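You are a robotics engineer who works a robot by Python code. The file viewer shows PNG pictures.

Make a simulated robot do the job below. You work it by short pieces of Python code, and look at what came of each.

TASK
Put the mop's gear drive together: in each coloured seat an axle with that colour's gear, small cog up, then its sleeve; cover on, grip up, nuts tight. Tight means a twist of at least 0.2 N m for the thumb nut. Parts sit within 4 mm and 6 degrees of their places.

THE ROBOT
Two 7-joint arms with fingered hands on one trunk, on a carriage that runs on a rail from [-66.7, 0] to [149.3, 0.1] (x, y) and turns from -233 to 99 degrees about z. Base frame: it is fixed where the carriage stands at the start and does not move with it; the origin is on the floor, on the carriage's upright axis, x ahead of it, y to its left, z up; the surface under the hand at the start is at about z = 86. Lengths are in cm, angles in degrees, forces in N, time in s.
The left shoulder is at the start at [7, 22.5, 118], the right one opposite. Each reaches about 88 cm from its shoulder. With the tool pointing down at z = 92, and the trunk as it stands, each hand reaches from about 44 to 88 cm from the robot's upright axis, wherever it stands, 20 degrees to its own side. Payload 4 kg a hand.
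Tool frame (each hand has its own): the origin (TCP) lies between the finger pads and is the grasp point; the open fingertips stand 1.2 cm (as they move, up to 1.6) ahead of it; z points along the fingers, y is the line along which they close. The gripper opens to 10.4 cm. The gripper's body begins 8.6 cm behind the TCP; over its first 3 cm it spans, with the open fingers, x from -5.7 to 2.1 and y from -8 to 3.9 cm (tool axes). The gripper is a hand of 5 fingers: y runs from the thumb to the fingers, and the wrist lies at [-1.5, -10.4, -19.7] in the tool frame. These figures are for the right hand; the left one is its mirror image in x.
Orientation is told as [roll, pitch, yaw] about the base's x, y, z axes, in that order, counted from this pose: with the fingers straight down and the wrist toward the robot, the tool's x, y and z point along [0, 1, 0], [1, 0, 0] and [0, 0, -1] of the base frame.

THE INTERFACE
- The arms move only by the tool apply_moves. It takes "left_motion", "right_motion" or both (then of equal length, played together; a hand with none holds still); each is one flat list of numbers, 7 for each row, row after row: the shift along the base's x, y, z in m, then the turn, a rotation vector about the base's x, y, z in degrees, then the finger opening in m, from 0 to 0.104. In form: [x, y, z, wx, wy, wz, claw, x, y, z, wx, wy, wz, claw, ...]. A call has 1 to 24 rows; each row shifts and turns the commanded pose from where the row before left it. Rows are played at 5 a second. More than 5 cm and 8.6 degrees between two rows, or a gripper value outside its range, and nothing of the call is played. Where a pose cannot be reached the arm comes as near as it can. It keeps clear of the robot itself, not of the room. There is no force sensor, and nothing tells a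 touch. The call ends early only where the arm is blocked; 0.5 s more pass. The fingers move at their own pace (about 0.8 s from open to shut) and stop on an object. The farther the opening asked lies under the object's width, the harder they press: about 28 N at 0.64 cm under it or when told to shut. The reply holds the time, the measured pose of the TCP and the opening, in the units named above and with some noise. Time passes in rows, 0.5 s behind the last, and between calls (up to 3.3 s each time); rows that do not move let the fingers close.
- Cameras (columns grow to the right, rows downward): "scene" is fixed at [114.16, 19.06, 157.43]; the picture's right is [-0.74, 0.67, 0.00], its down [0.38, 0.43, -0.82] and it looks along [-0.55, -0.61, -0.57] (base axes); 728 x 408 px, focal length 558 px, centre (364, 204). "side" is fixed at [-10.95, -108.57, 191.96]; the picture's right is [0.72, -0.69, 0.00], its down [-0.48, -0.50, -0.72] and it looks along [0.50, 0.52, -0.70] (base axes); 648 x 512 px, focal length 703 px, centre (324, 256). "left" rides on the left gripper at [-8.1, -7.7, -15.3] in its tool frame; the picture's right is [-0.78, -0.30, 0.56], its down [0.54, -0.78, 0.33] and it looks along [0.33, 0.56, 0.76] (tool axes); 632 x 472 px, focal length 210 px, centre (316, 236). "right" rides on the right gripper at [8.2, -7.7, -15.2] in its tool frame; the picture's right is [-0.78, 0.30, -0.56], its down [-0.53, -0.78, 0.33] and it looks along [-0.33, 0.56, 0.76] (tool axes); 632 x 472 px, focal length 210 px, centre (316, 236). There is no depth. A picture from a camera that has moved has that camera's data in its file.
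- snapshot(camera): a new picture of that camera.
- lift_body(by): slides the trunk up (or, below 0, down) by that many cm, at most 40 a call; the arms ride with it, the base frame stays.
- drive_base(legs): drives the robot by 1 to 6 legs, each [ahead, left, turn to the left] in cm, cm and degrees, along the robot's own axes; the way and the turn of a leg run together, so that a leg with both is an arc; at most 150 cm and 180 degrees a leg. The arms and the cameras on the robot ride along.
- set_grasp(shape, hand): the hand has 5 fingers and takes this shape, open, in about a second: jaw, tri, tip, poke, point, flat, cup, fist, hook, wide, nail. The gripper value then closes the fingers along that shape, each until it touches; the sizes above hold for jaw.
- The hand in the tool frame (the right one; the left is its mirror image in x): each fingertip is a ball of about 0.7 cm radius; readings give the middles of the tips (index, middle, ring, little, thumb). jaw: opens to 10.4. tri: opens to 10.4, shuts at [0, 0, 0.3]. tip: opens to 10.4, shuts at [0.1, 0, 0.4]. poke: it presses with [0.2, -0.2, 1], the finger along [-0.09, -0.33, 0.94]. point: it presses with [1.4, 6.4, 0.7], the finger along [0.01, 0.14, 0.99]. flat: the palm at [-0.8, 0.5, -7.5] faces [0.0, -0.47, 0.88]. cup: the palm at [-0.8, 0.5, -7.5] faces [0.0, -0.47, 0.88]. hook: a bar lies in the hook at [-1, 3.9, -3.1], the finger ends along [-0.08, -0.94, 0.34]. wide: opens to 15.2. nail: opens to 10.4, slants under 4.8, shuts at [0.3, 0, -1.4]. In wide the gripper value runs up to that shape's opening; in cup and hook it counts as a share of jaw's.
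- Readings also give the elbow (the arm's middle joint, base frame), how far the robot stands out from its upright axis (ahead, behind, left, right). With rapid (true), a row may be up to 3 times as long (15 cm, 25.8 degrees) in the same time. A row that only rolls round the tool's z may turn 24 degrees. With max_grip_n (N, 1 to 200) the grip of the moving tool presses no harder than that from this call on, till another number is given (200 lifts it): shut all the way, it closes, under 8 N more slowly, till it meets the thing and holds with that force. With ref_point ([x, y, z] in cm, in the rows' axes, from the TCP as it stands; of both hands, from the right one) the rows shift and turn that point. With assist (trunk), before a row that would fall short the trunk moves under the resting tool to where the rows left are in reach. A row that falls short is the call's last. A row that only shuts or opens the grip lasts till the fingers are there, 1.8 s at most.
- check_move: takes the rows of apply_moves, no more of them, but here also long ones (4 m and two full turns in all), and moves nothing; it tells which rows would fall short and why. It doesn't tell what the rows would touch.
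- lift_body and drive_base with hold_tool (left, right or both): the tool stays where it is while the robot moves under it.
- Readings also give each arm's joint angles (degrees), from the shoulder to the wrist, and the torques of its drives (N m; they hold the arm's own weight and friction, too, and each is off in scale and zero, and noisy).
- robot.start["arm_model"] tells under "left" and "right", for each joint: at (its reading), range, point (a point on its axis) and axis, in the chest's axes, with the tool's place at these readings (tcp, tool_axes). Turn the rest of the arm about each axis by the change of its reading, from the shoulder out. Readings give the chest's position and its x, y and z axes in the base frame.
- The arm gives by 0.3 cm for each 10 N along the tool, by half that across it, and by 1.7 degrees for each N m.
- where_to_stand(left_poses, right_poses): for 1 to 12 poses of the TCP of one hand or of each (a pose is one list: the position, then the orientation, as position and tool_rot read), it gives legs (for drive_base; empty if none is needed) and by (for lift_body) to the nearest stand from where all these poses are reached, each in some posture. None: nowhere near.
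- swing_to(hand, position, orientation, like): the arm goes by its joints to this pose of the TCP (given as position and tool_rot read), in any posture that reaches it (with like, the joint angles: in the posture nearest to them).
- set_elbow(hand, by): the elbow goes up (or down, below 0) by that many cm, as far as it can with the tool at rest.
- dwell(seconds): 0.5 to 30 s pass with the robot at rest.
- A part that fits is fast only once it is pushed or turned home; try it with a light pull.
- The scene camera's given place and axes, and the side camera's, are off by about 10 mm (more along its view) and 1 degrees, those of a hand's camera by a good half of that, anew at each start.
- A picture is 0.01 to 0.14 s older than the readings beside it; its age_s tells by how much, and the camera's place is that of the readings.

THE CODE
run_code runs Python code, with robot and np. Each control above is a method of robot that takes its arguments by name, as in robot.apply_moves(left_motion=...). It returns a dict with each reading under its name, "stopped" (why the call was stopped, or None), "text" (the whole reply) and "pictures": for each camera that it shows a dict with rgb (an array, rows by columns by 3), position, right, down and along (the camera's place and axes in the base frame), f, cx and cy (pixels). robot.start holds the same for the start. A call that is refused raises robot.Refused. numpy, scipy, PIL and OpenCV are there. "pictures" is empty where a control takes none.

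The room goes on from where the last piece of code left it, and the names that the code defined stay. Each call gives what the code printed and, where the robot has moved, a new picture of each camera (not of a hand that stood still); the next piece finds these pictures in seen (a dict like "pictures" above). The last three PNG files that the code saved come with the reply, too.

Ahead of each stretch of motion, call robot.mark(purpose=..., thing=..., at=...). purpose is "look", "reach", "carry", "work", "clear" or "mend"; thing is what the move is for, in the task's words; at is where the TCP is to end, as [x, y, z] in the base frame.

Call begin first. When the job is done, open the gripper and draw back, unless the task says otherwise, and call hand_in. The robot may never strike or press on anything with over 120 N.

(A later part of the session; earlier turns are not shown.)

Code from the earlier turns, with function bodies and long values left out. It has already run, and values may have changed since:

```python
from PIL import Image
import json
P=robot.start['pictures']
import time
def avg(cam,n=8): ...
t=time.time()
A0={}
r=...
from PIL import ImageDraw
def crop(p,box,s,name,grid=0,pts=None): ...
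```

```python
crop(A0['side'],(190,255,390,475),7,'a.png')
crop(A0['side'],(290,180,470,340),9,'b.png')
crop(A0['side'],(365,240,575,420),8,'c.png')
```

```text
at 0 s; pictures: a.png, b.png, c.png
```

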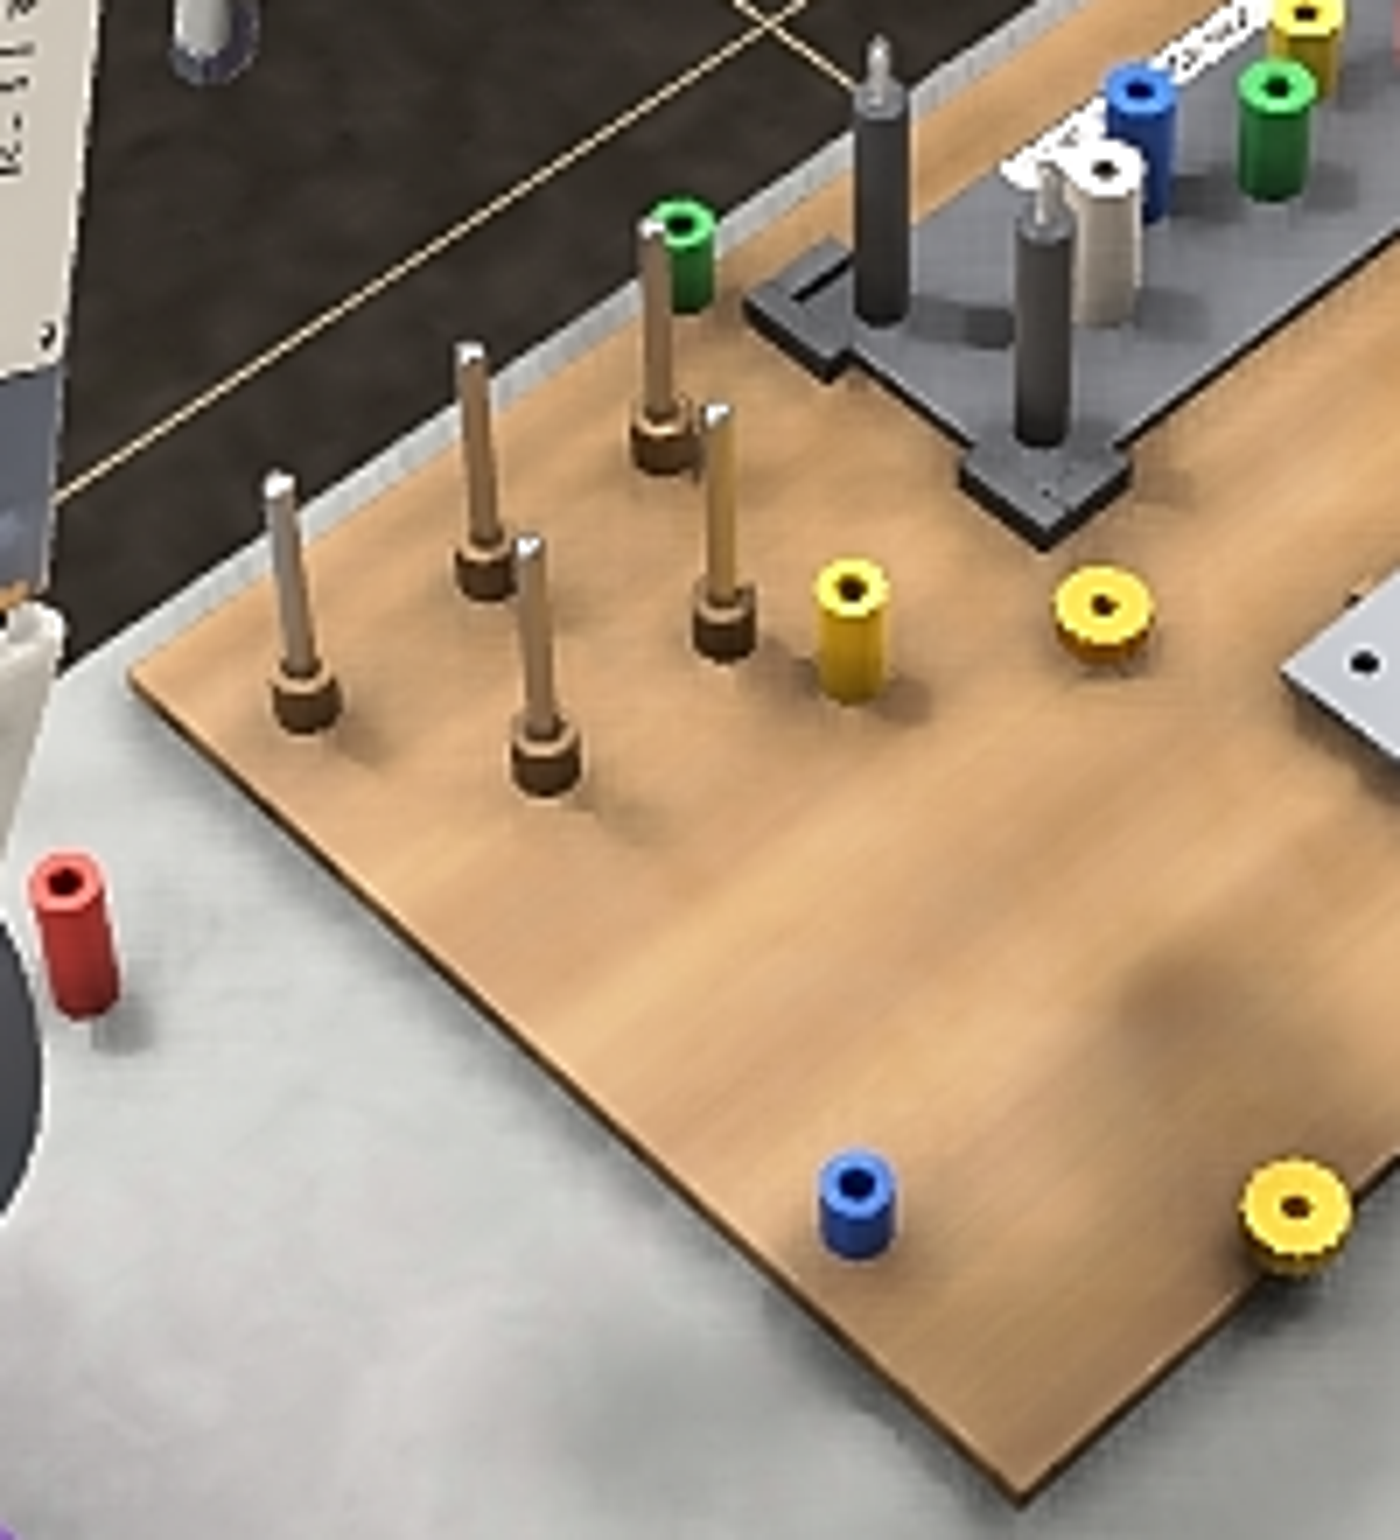

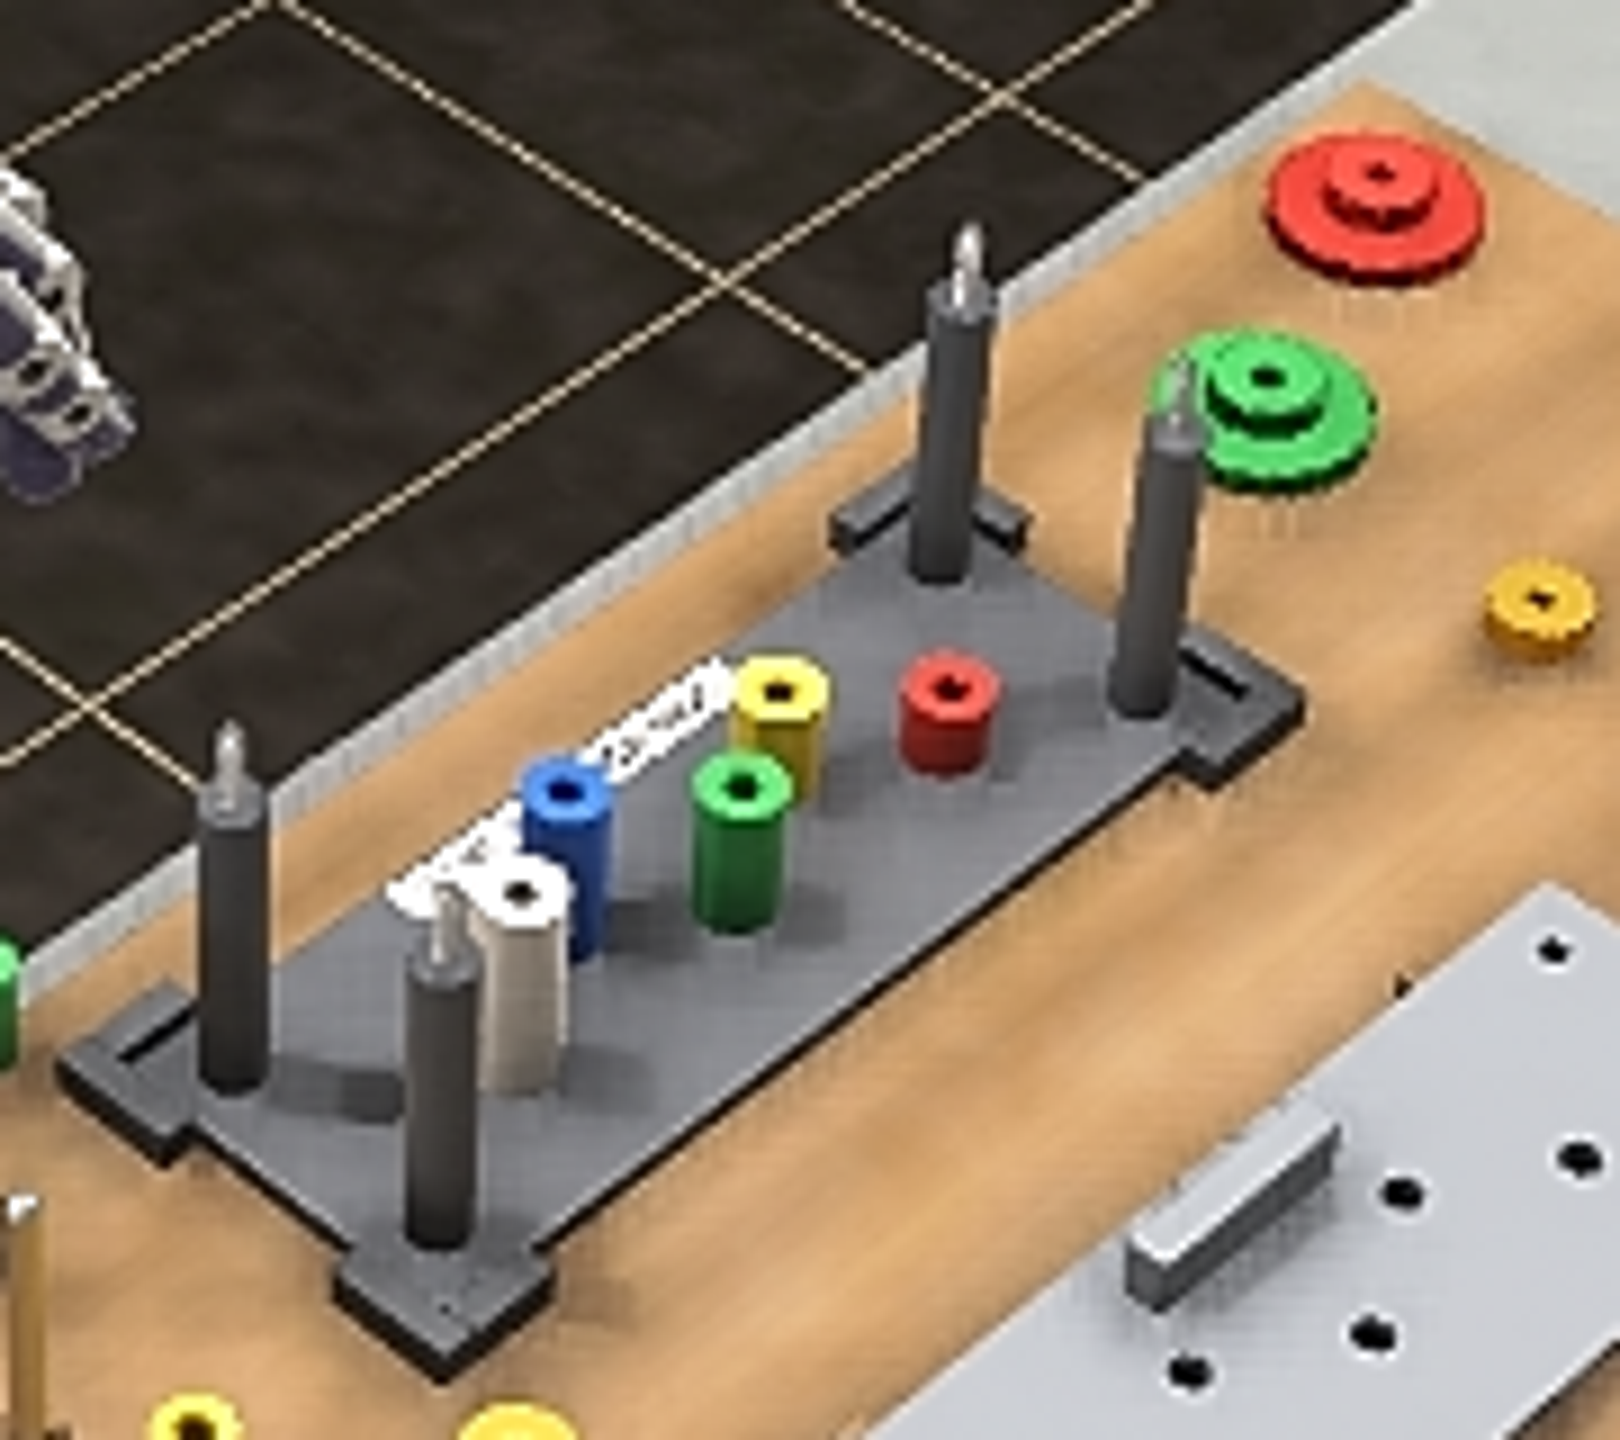

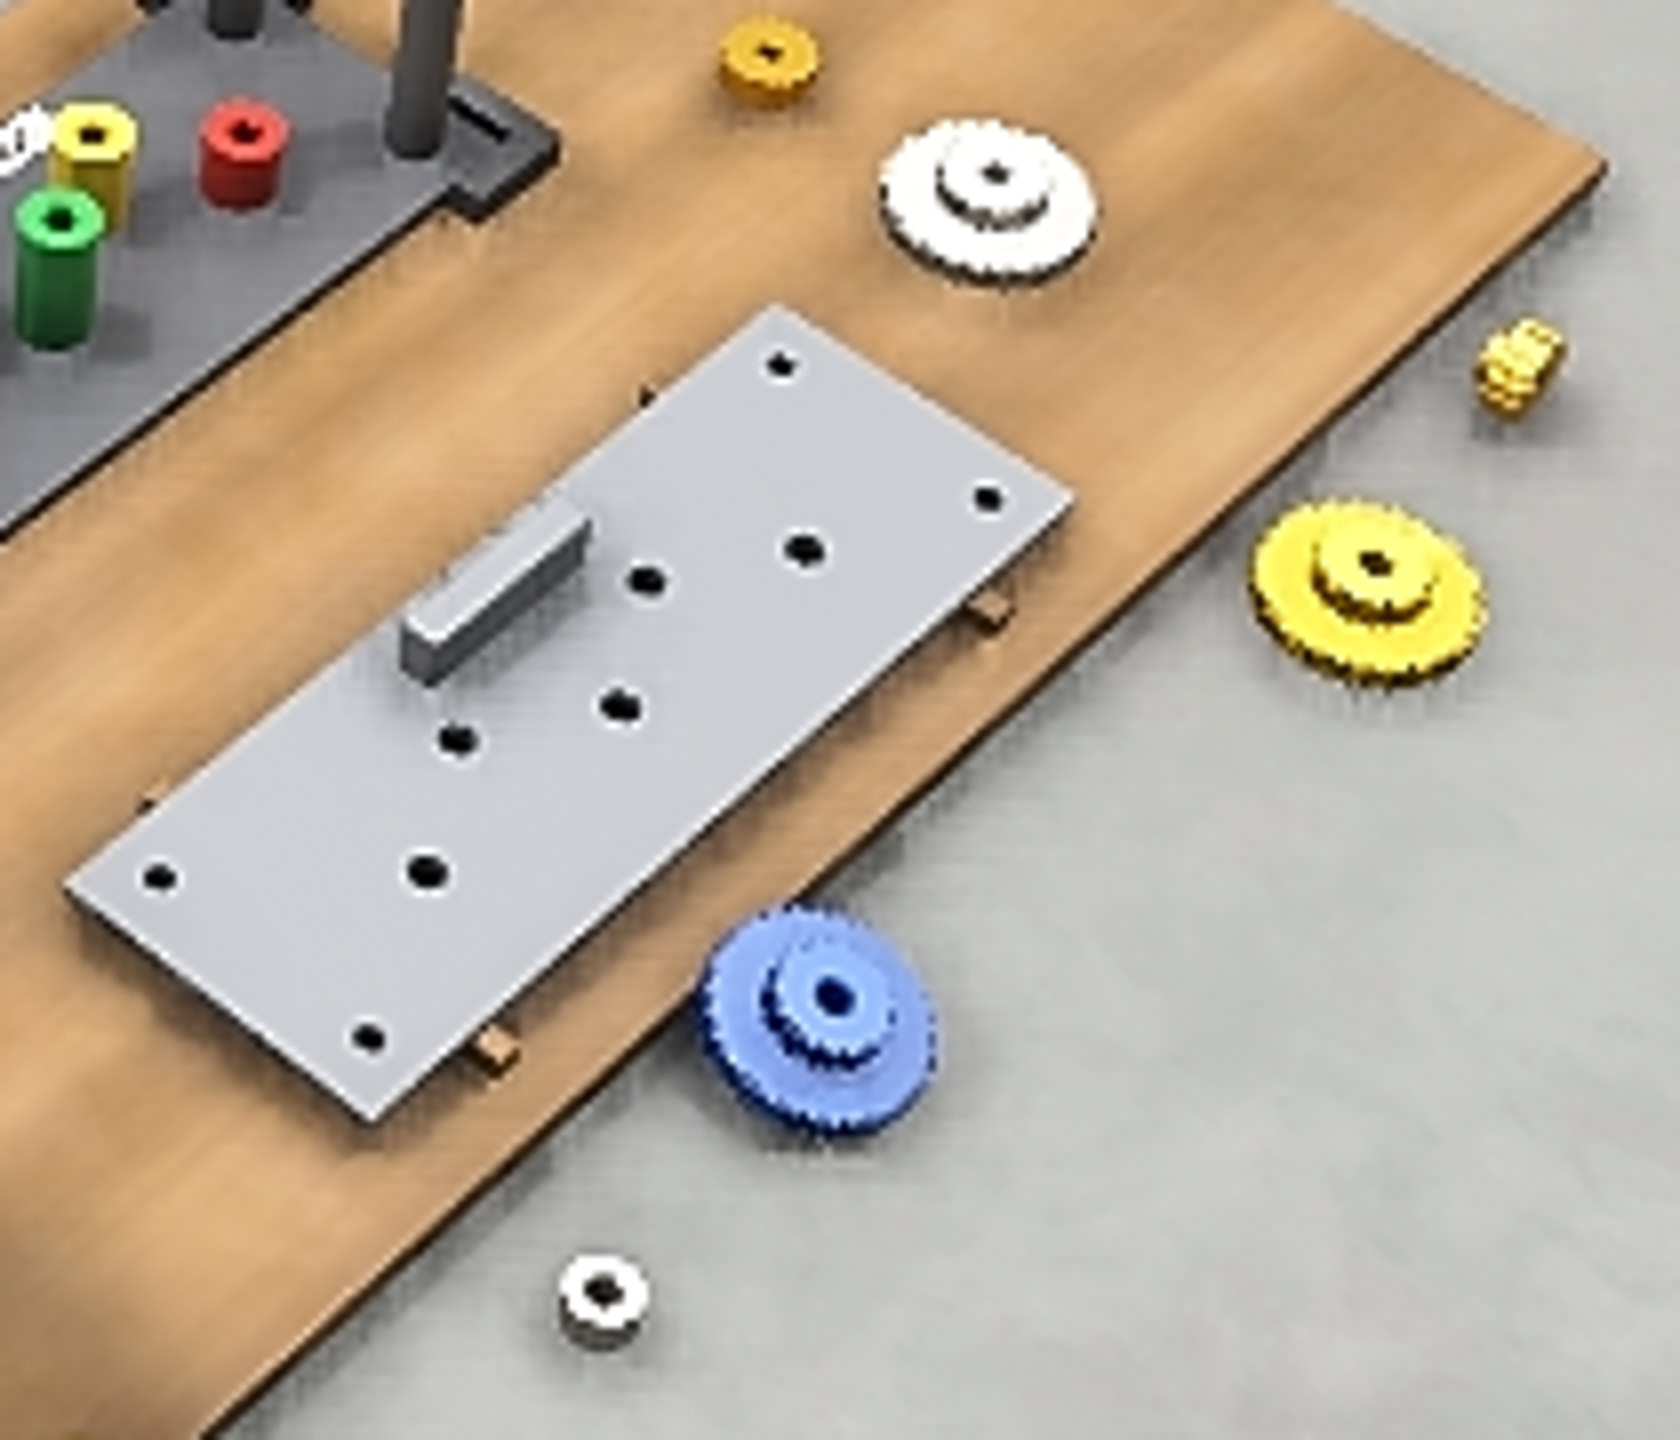

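```python
crop(A0['right'],(150,200,350,370),8,'a.png')
crop(A0['right'],(230,115,380,255),10,'b.png')
crop(A0['left'],(420,0,632,190),8,'c.png')
```

```text
at 0 s; pictures: a.png, b.png, c.png
```

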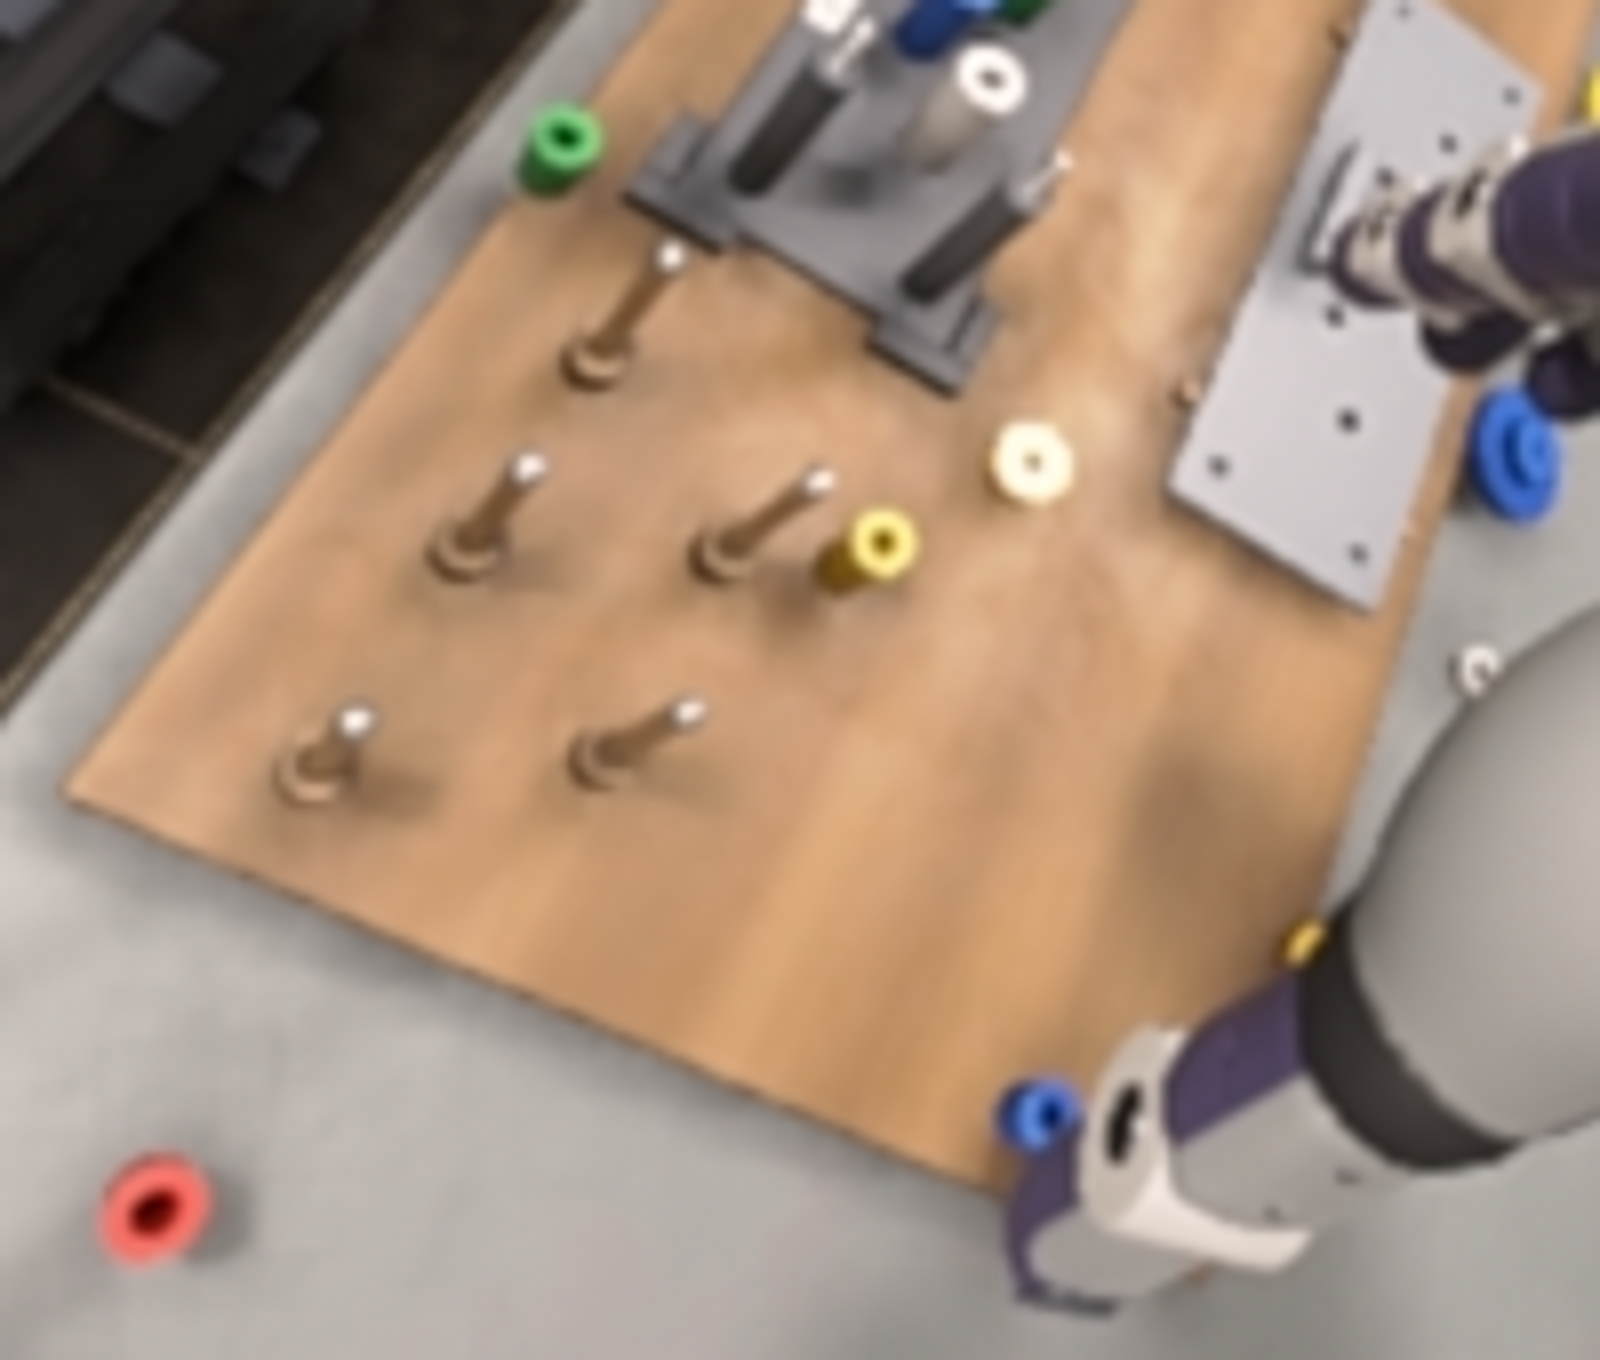

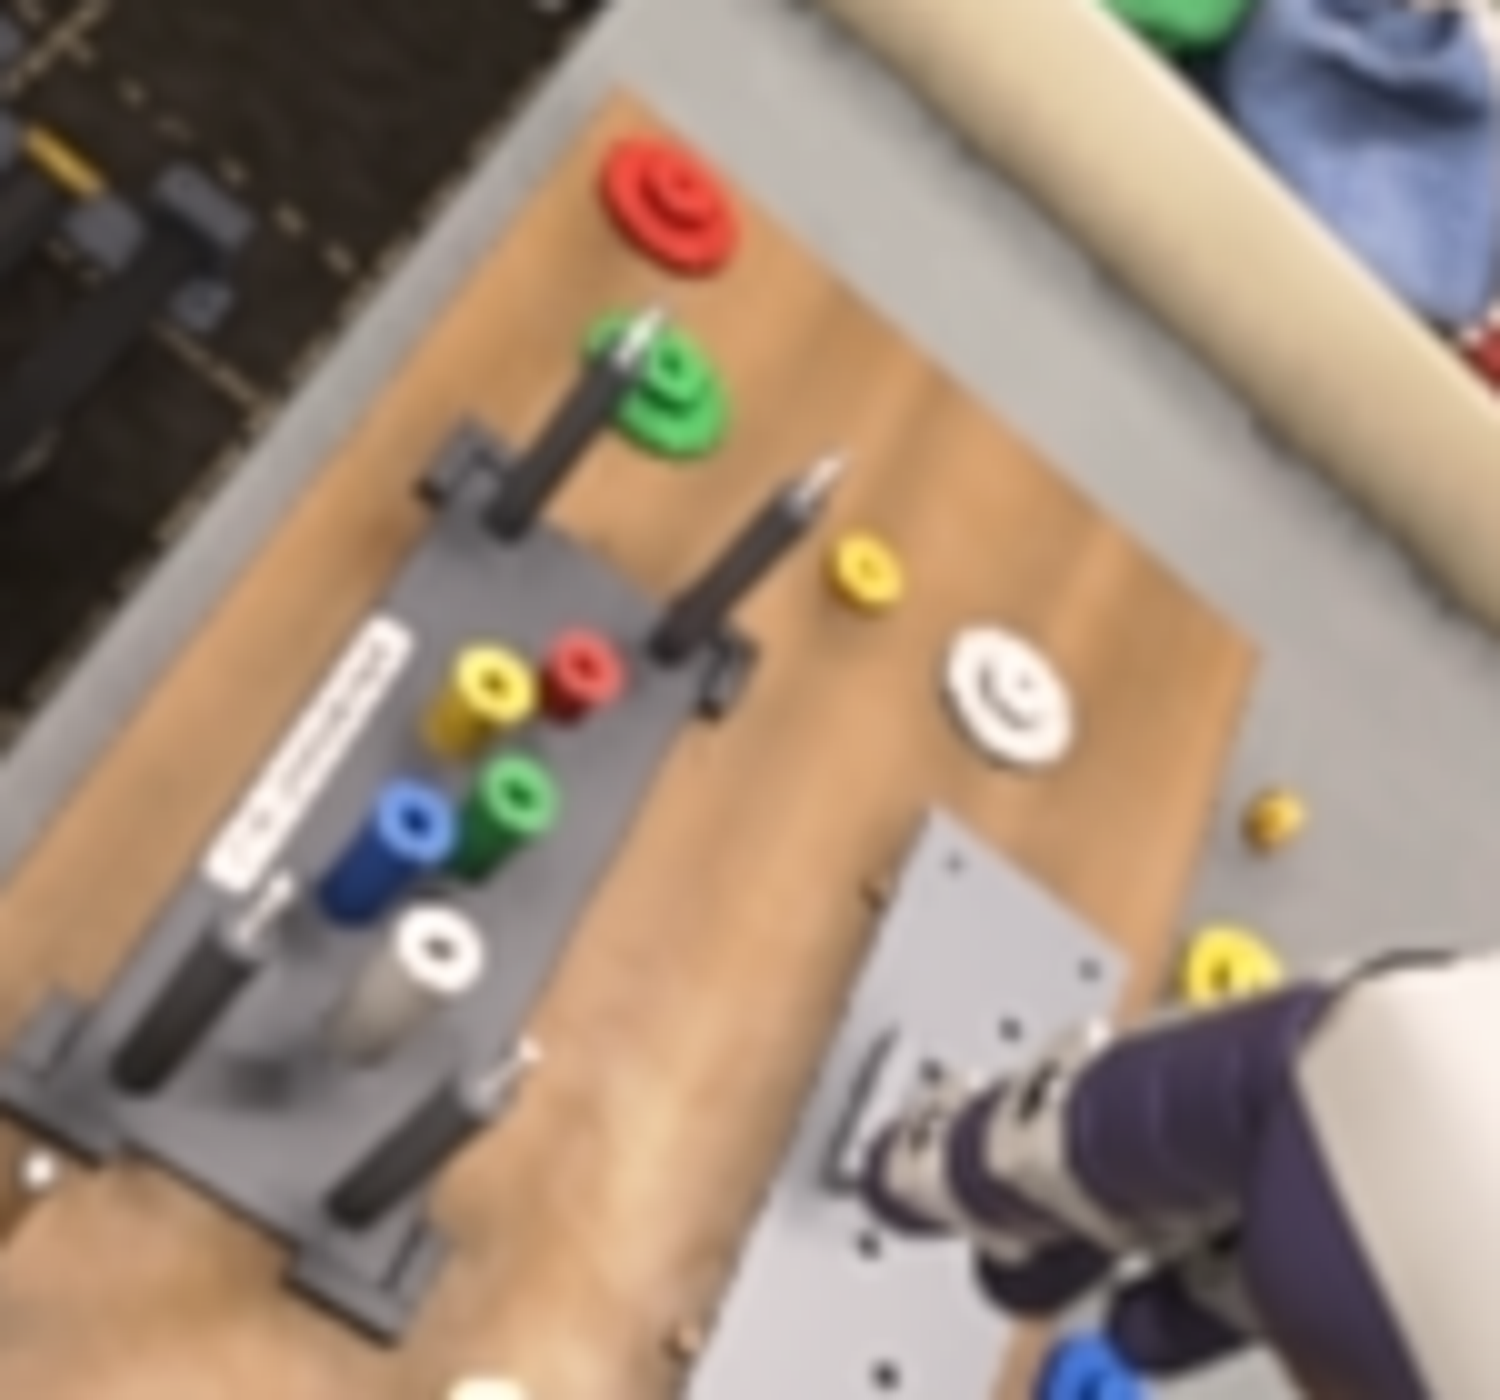

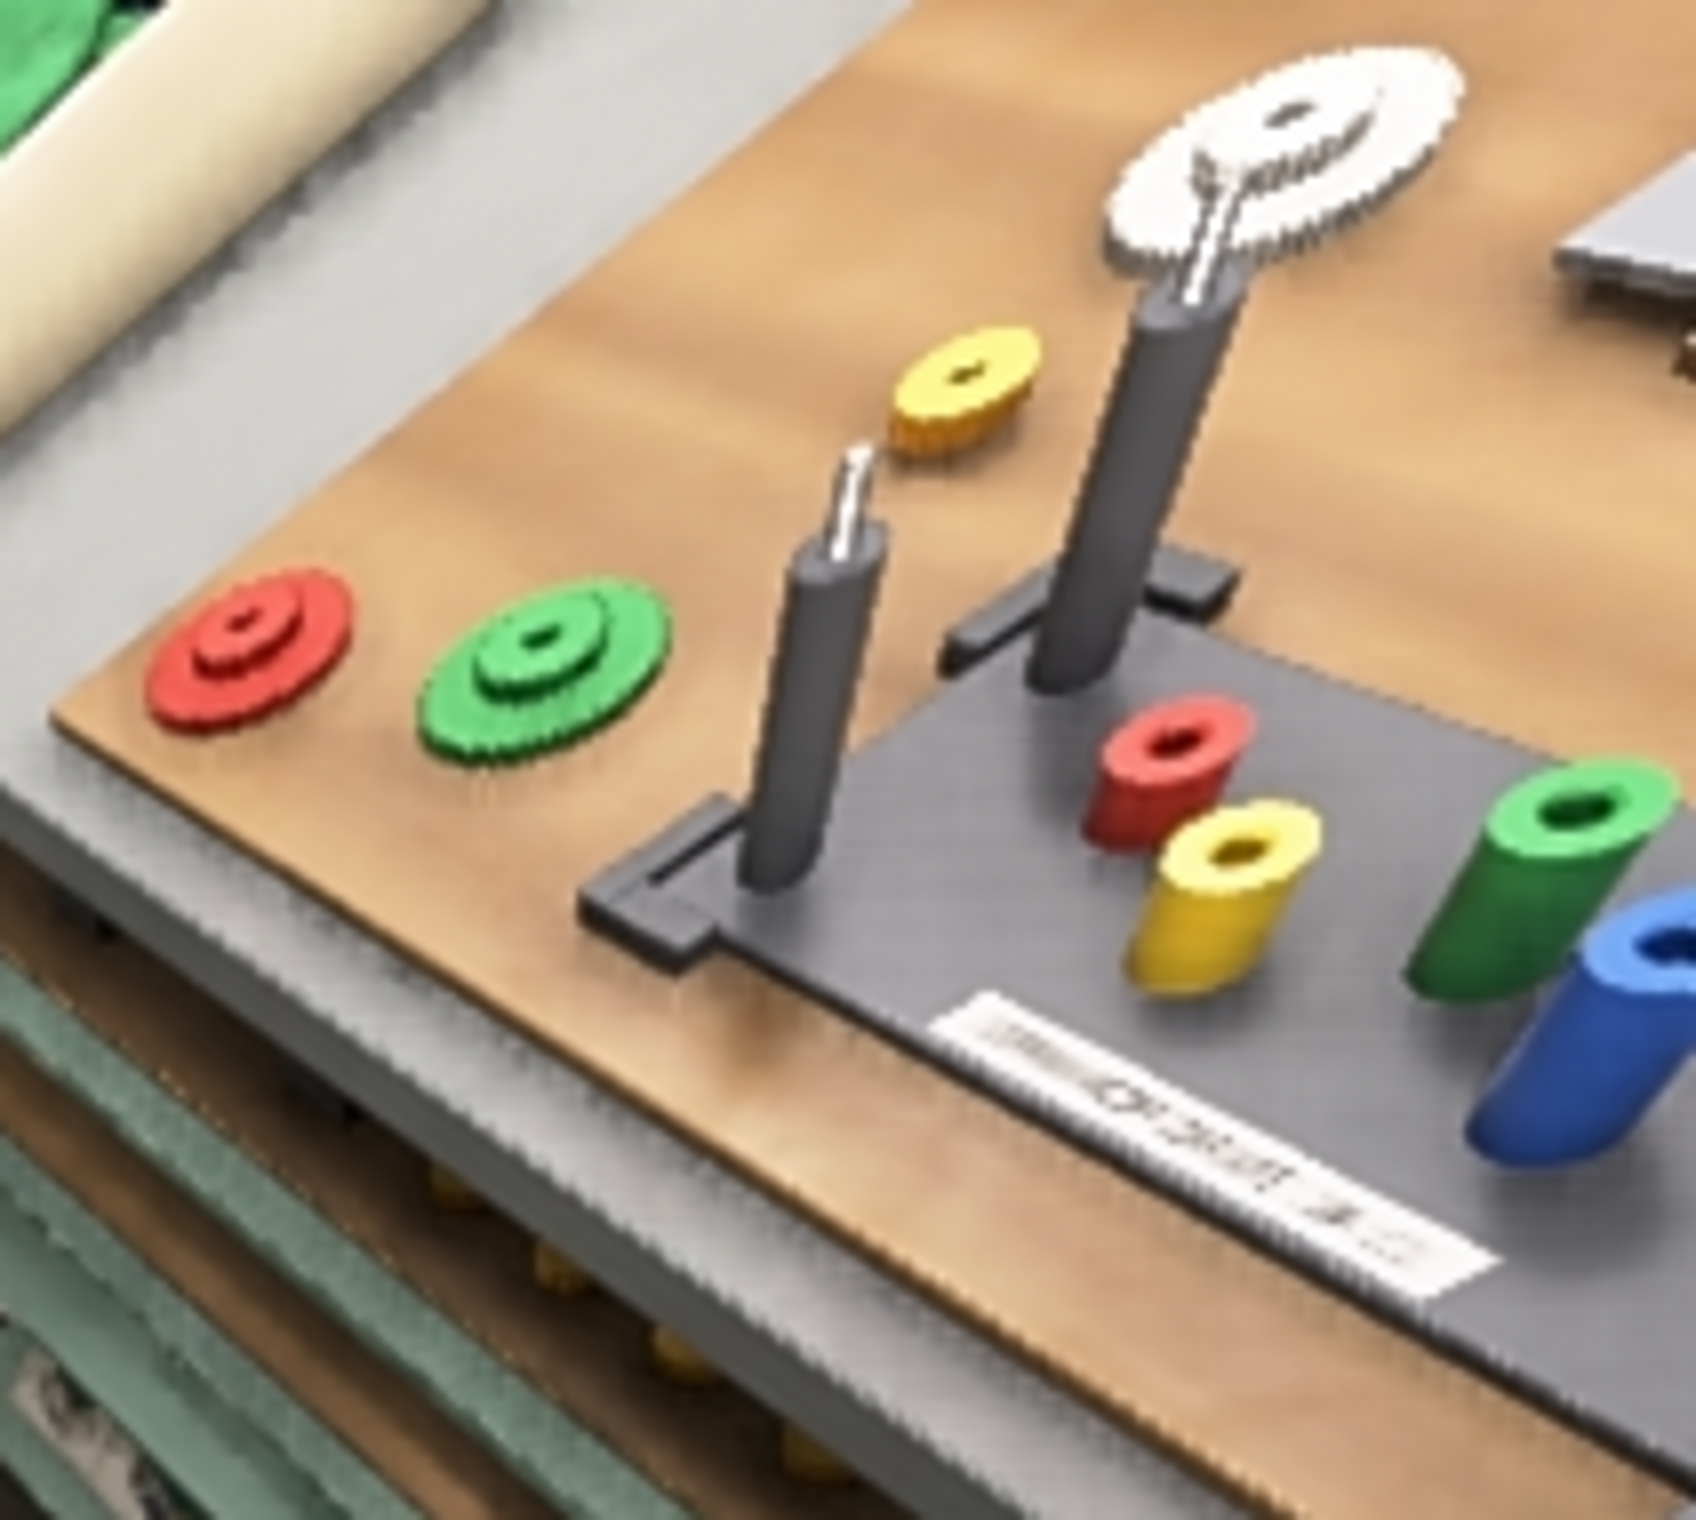

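```python
from scipy.spatial.transform import Rotation as Rot
from scipy.optimize import least_squares
import cv2
np.set_printoptions(precision=2,suppress=True,linewidth=170)
def conv(o,s,d): return {k:np.array([o[0]+v[0]/s,o[1]+v[1]/s]) for k,v in d.items()}
sc={}
sc.update(conv((90,215),8,dict(gY=(685,188),gW=(819,496),gG=(1160,932),gR=(865,1240),n1=(990,663),bFL=(58,606),cA=(1040,203),cB=(1176,327),cR=(1246,166),cY=(1413,146),cG=(1487,51))))
sc.update(conv((230,160),8,dict(cW=(591,384),cC=(679,287),cD=(824,385),sR=(562,937),sY=(744,880),sG=(809,736),sB=(988,681),sW=(1046,546),lW=(541,214),gB=(282,314),n3=(969,68),lB=(1326,60),lY=(1337,332),lG=(1551,702),n2=(1079,436),pFL=(297,676),pNL=(472,822),pFR=(1130,258),pNR=(1317,372),k1=(950-1120,205+440),k2=(1150-1120,393+440),k3=(910,392),k4=(695,245))))
sc.update(conv((335,150),10,dict(bFR=(455,98),bNR=(1537,697),lR=(1505,312),a1=(910,520),a2=(1130,400),a3=(1340,282),a4=(800,337),a5=(1017,224))))
sd={}
sd.update(conv((190,255),7,dict(lR=(66,881),lB=(856,1184),lY=(852,589),lG=(680,224),n2=(1103,604),n3=(1296,1207),a3=(279,484),a2=(471,353),a1=(653,229),a4=(717,414),a5=(528,546),bNR=(128,674),bFR=(1020,1492))))
sd.update(conv((290,180),9,dict(sR=(951,689),sY=(778,691),sG=(742,786),sB=(564,790),sW=(520,892),gR=(1381,173),gG=(1266,377),n1=(1541,598),bNL=(1363,80),pNL=(970,228),pFL=(1183,360),pNR=(230,725),pFR=(450,888))))
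sd.update(conv((365,240),8,dict(gW=(995,173),gY=(1375,563),gB=(834,996),lW=(603,1291),cB=(780,365),cA=(988,498),cR=(804,549),cY=(646,580),cG=(620,706),cBl=(457,739),cW=(427,872),cD=(160,877),cC=(368,1038),bFL=(1607,160),k1=(1076,494),k2=(778,303),k3=(64,884),k4=(370,1122))))
rt={}
rt.update(conv((150,200),8,dict(lR=(155,1209),lG=(565,136),lY=(884,542),lB=(1049,1115),n2=(1033,462),a1=(672,257),a2=(529,467),a3=(355,720),a4=(819,481),a5=(688,712),cD=(1218,466),cC=(1358,553),cW=(1349,420),cBl=(1335,316),cR=(1448,143),cA=(1511,95),bNR=(66,793))))
rt.update(conv((230,115),10,dict(sR=(584,667),sY=(494,683),sG=(518,793),sB=(415,820),sW=(439,947),cB=(954,862),gR=(682,184),gG=(673,366),n1=(868,568),gW=(1022,683),bNL=(621,87),bFL=(1262,650))))
lf=conv((420,0),8,dict(gR=(243,623),gG=(541,638),gW=(1288,114),n1=(966,373),sR=(1177,741),sY=(1240,850),sG=(1579,809),bNL=(50,714),pNL=(862,447)))
def camR(p):
    M=np.array([p['right'],p['down'],p['along']]).T
    u,s,vt=np.linalg.svd(M); return u@vt
VIEWS=[]
def addview(cam,p,obs,sig=0.3,tag=None):
    VIEWS.append(dict(cam=cam,R=camR(p),t=np.array(p['position'],float),f=p['f'],c=np.array([p['cx'],p['cy']]),obs=obs,sig=sig,tag=tag,rgb=p['rgb']))
addview('scene',A0['scene'],sc);addview('side',A0['side'],sd);addview('right',A0['right'],rt);addview('left',A0['left'],lf)
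CAMS=['scene','side','right','left']
CAL={c:np.zeros(6) for c in CAMS}
def campose(v,cal=None):
    e=(cal or CAL)[v['cam']]
    return v['R']@Rot.from_rotvec(np.radians(e[3:])).as_matrix(), v['t']+v['R']@e[:3]
def proj(v,X,cal=None):
    R,t=campose(v,cal); q=(np.asarray(X)-t)@R
    return v['c']+v['f']*q[...,:2]/q[...,2:]
def ray(v,uv):
    R,t=campose(v); d=R@np.r_[(np.array(uv)-v['c'])/v['f'],1]; return t,d/np.linalg.norm(d)
def tri(pairs):
    A=0;b=0
    for v,uv in pairs:
        t,d=ray(v,uv);M=np.eye(3)-np.outer(d,d);A=A+M;b=b+M@t
    return np.linalg.solve(A,b)
def onz(v,uv,z):
    t,d=ray(v,uv); return t+d*(z-t[2])/d[2]
PT={}
def BA(show=True):
    names=sorted({k for v in VIEWS for k in v['obs']})
    names=[n for n in names if sum(n in v['obs'] for v in VIEWS)>1]
    X0=np.array([tri([(v,v['obs'][n]) for v in VIEWS if n in v['obs']]) for n in names])
    idx={n:i for i,n in enumerate(names)}
    def f(x,det=False):
        cal={c:x[6*i:6*i+6] for i,c in enumerate(CAMS)};X=x[24:].reshape(-1,3);r=[];D=[]
        for v in VIEWS:
            ns=[n for n in v['obs'] if n in idx]
            e=proj(v,X[[idx[n] for n in ns]],cal)-np.array([v['obs'][n] for n in ns])
            w=np.array([2.5 if n[0] in 'pbka' else 1 for n in ns])[:,None]
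            r.append((e/v['sig']/w).ravel());D.append(dict(zip(ns,e)))
        for c in CAMS:
            s=1 if c in('scene','side') else .55
            r.append(cal[c]/(s*np.array([.6,.6,1,.6,.6,.6])))
        for grp in (['cA','cB','cC','cD','cR','cY','cG','cBl','cW'],['bFL','bFR','bNL','bNR'],['gR','gG','gW'],['n1','n2']):
            z=X[[idx[n] for n in grp],2]; r.append((z-z.mean())/0.03)
        return D if det else np.concatenate(r)
    s=least_squares(f,np.r_[np.concatenate([CAL[c] for c in CAMS]),X0.ravel()],loss='soft_l1',f_scale=2)
    for i,c in enumerate(CAMS): CAL[c]=s.x[6*i:6*i+6]
    for n in names: PT[n]=s.x[24:].reshape(-1,3)[idx[n]]
    if show:
        print(CAL)
        for v,D in zip(VIEWS,f(s.x,True)):
            print(v['cam'],v['tag'],'rms',np.sqrt(np.mean(np.square(list(D.values())))).round(2),{k:e for k,e in D.items() if np.abs(e).max()>0.6})
        for n in names: print(n,PT[n])
BA()
```

```text
{'scene': array([ 0.11,  0.36,  0.84,  0.3 , -0.43,  0.02]), 'side': array([-0.08,  0.61, -0.26,  0.05,  0.54,  0.18]), 'right': array([ 0.3 , -0.4 , -0.68,  0.02,  0.12, -0.33]), 'left': array([ 0.11,  0.15,  0.31,  0.25, -0.32,  0.2 ])}
scene None rms 0.11 {}
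side None rms 0.11 {}
right None rms 0.12 {}
left None rms 0.12 {}
a1 [ 46.54 -39.66  95.71]
a2 [ 40.18 -39.64  95.68]
a3 [ 33.76 -39.63  95.73]
a4 [ 43.37 -45.64  95.66]
a5 [ 36.94 -45.6   95.72]
bFL [101.04 -69.01  86.28]
bFR [ 31.14 -68.96  86.29]
bNL [100.84 -35.26  86.29]
bNR [ 31.13 -35.28  86.29]
cA [ 77.87 -65.31  87.75]
cB [ 77.83 -58.92  87.75]
cBl [ 62.46 -61.07  87.75]
cC [ 54.26 -65.3   87.75]
cD [ 54.27 -58.92  87.76]
cG [ 66.05 -63.15  87.75]
cR [ 73.26 -63.16  87.75]
cW [ 58.87 -63.16  87.75]
cY [ 69.69 -61.07  87.75]
gB [ 62.98 -71.88  87.48]
gG [ 88.16 -42.17  88.06]
gR [ 96.34 -39.15  88.06]
gW [ 87.14 -58.76  88.06]
gY [ 83.77 -72.93  86.84]
k1 [ 79.57 -66.75  87.73]
k2 [ 79.54 -57.43  87.63]
k3 [ 52.62 -57.38  87.6 ]
k4 [ 52.57 -66.8   87.66]
lB [ 33.26 -61.28  88.4 ]
lG [ 51.02 -35.49  89.38]
lR [ 24.5  -41.89  89.99]
lW [ 53.66 -72.8   86.26]
lY [ 44.87 -49.04  90.25]
n1 [ 86.83 -51.65  87.82]
n2 [ 50.69 -52.69  87.8 ]
n3 [ 40.72 -68.87  87.73]
pFL [ 77.8  -46.76  97.83]
pFR [ 54.27 -46.82  97.85]
pNL [ 77.82 -40.43  97.93]
pNR [ 54.32 -40.33  97.95]
sB [ 62.44 -42.57  91.92]
sG [ 66.07 -44.65  91.  ]
sR [ 73.25 -44.69  89.17]
sW [ 58.85 -44.65  92.81]
sY [ 69.64 -42.57  90.09]
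at 0 s; pictures: none, as the robot has not moved
```

```python
for i in range(3):
    r=robot.snapshot(camera='left'); print(list(r.keys()), {a:np.array(b).tolist() for a,b in r['pictures']['left'].items() if a!='rgb'})
print([m for m in dir(robot) if not m.startswith('_')])
crop(A0['scene'],(570,80,728,260),7,'a.png')
crop(A0['side'],(120,10,320,280),5,'b.png')
crop(A0['left'],(200,170,400,380),6,'c.png')
```

```text
['stopped', 'text', 'taken', 'pictures'] {'position': [46.11, -9.46, 133.78], 'right': [-0.2961, -0.7762, -0.5567], 'down': [-0.7761, 0.5352, -0.3336], 'along': [0.5568, 0.3332, -0.7609], 'f': 209.7, 'cx': 316.0, 'cy': 236.0, 'age_s': 0.018}
['stopped', 'text', 'taken', 'pictures'] {'position': [46.11, -9.46, 133.78], 'right': [-0.2961, -0.7762, -0.5567], 'down': [-0.7761, 0.5352, -0.3336], 'along': [0.5568, 0.3332, -0.7609], 'f': 209.7, 'cx': 316.0, 'cy': 236.0, 'age_s': 0.018}
['stopped', 'text', 'taken', 'pictures'] {'position': [46.11, -9.46, 133.78], 'right': [-0.2961, -0.7762, -0.5567], 'down': [-0.7761, 0.5352, -0.3336], 'along': [0.5568, 0.3332, -0.7609], 'f': 209.7, 'cx': 316.0, 'cy': 236.0, 'age_s': 0.018}
['Refused', 'start']
at 0 s; pictures: a.png, b.png, c.png
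```

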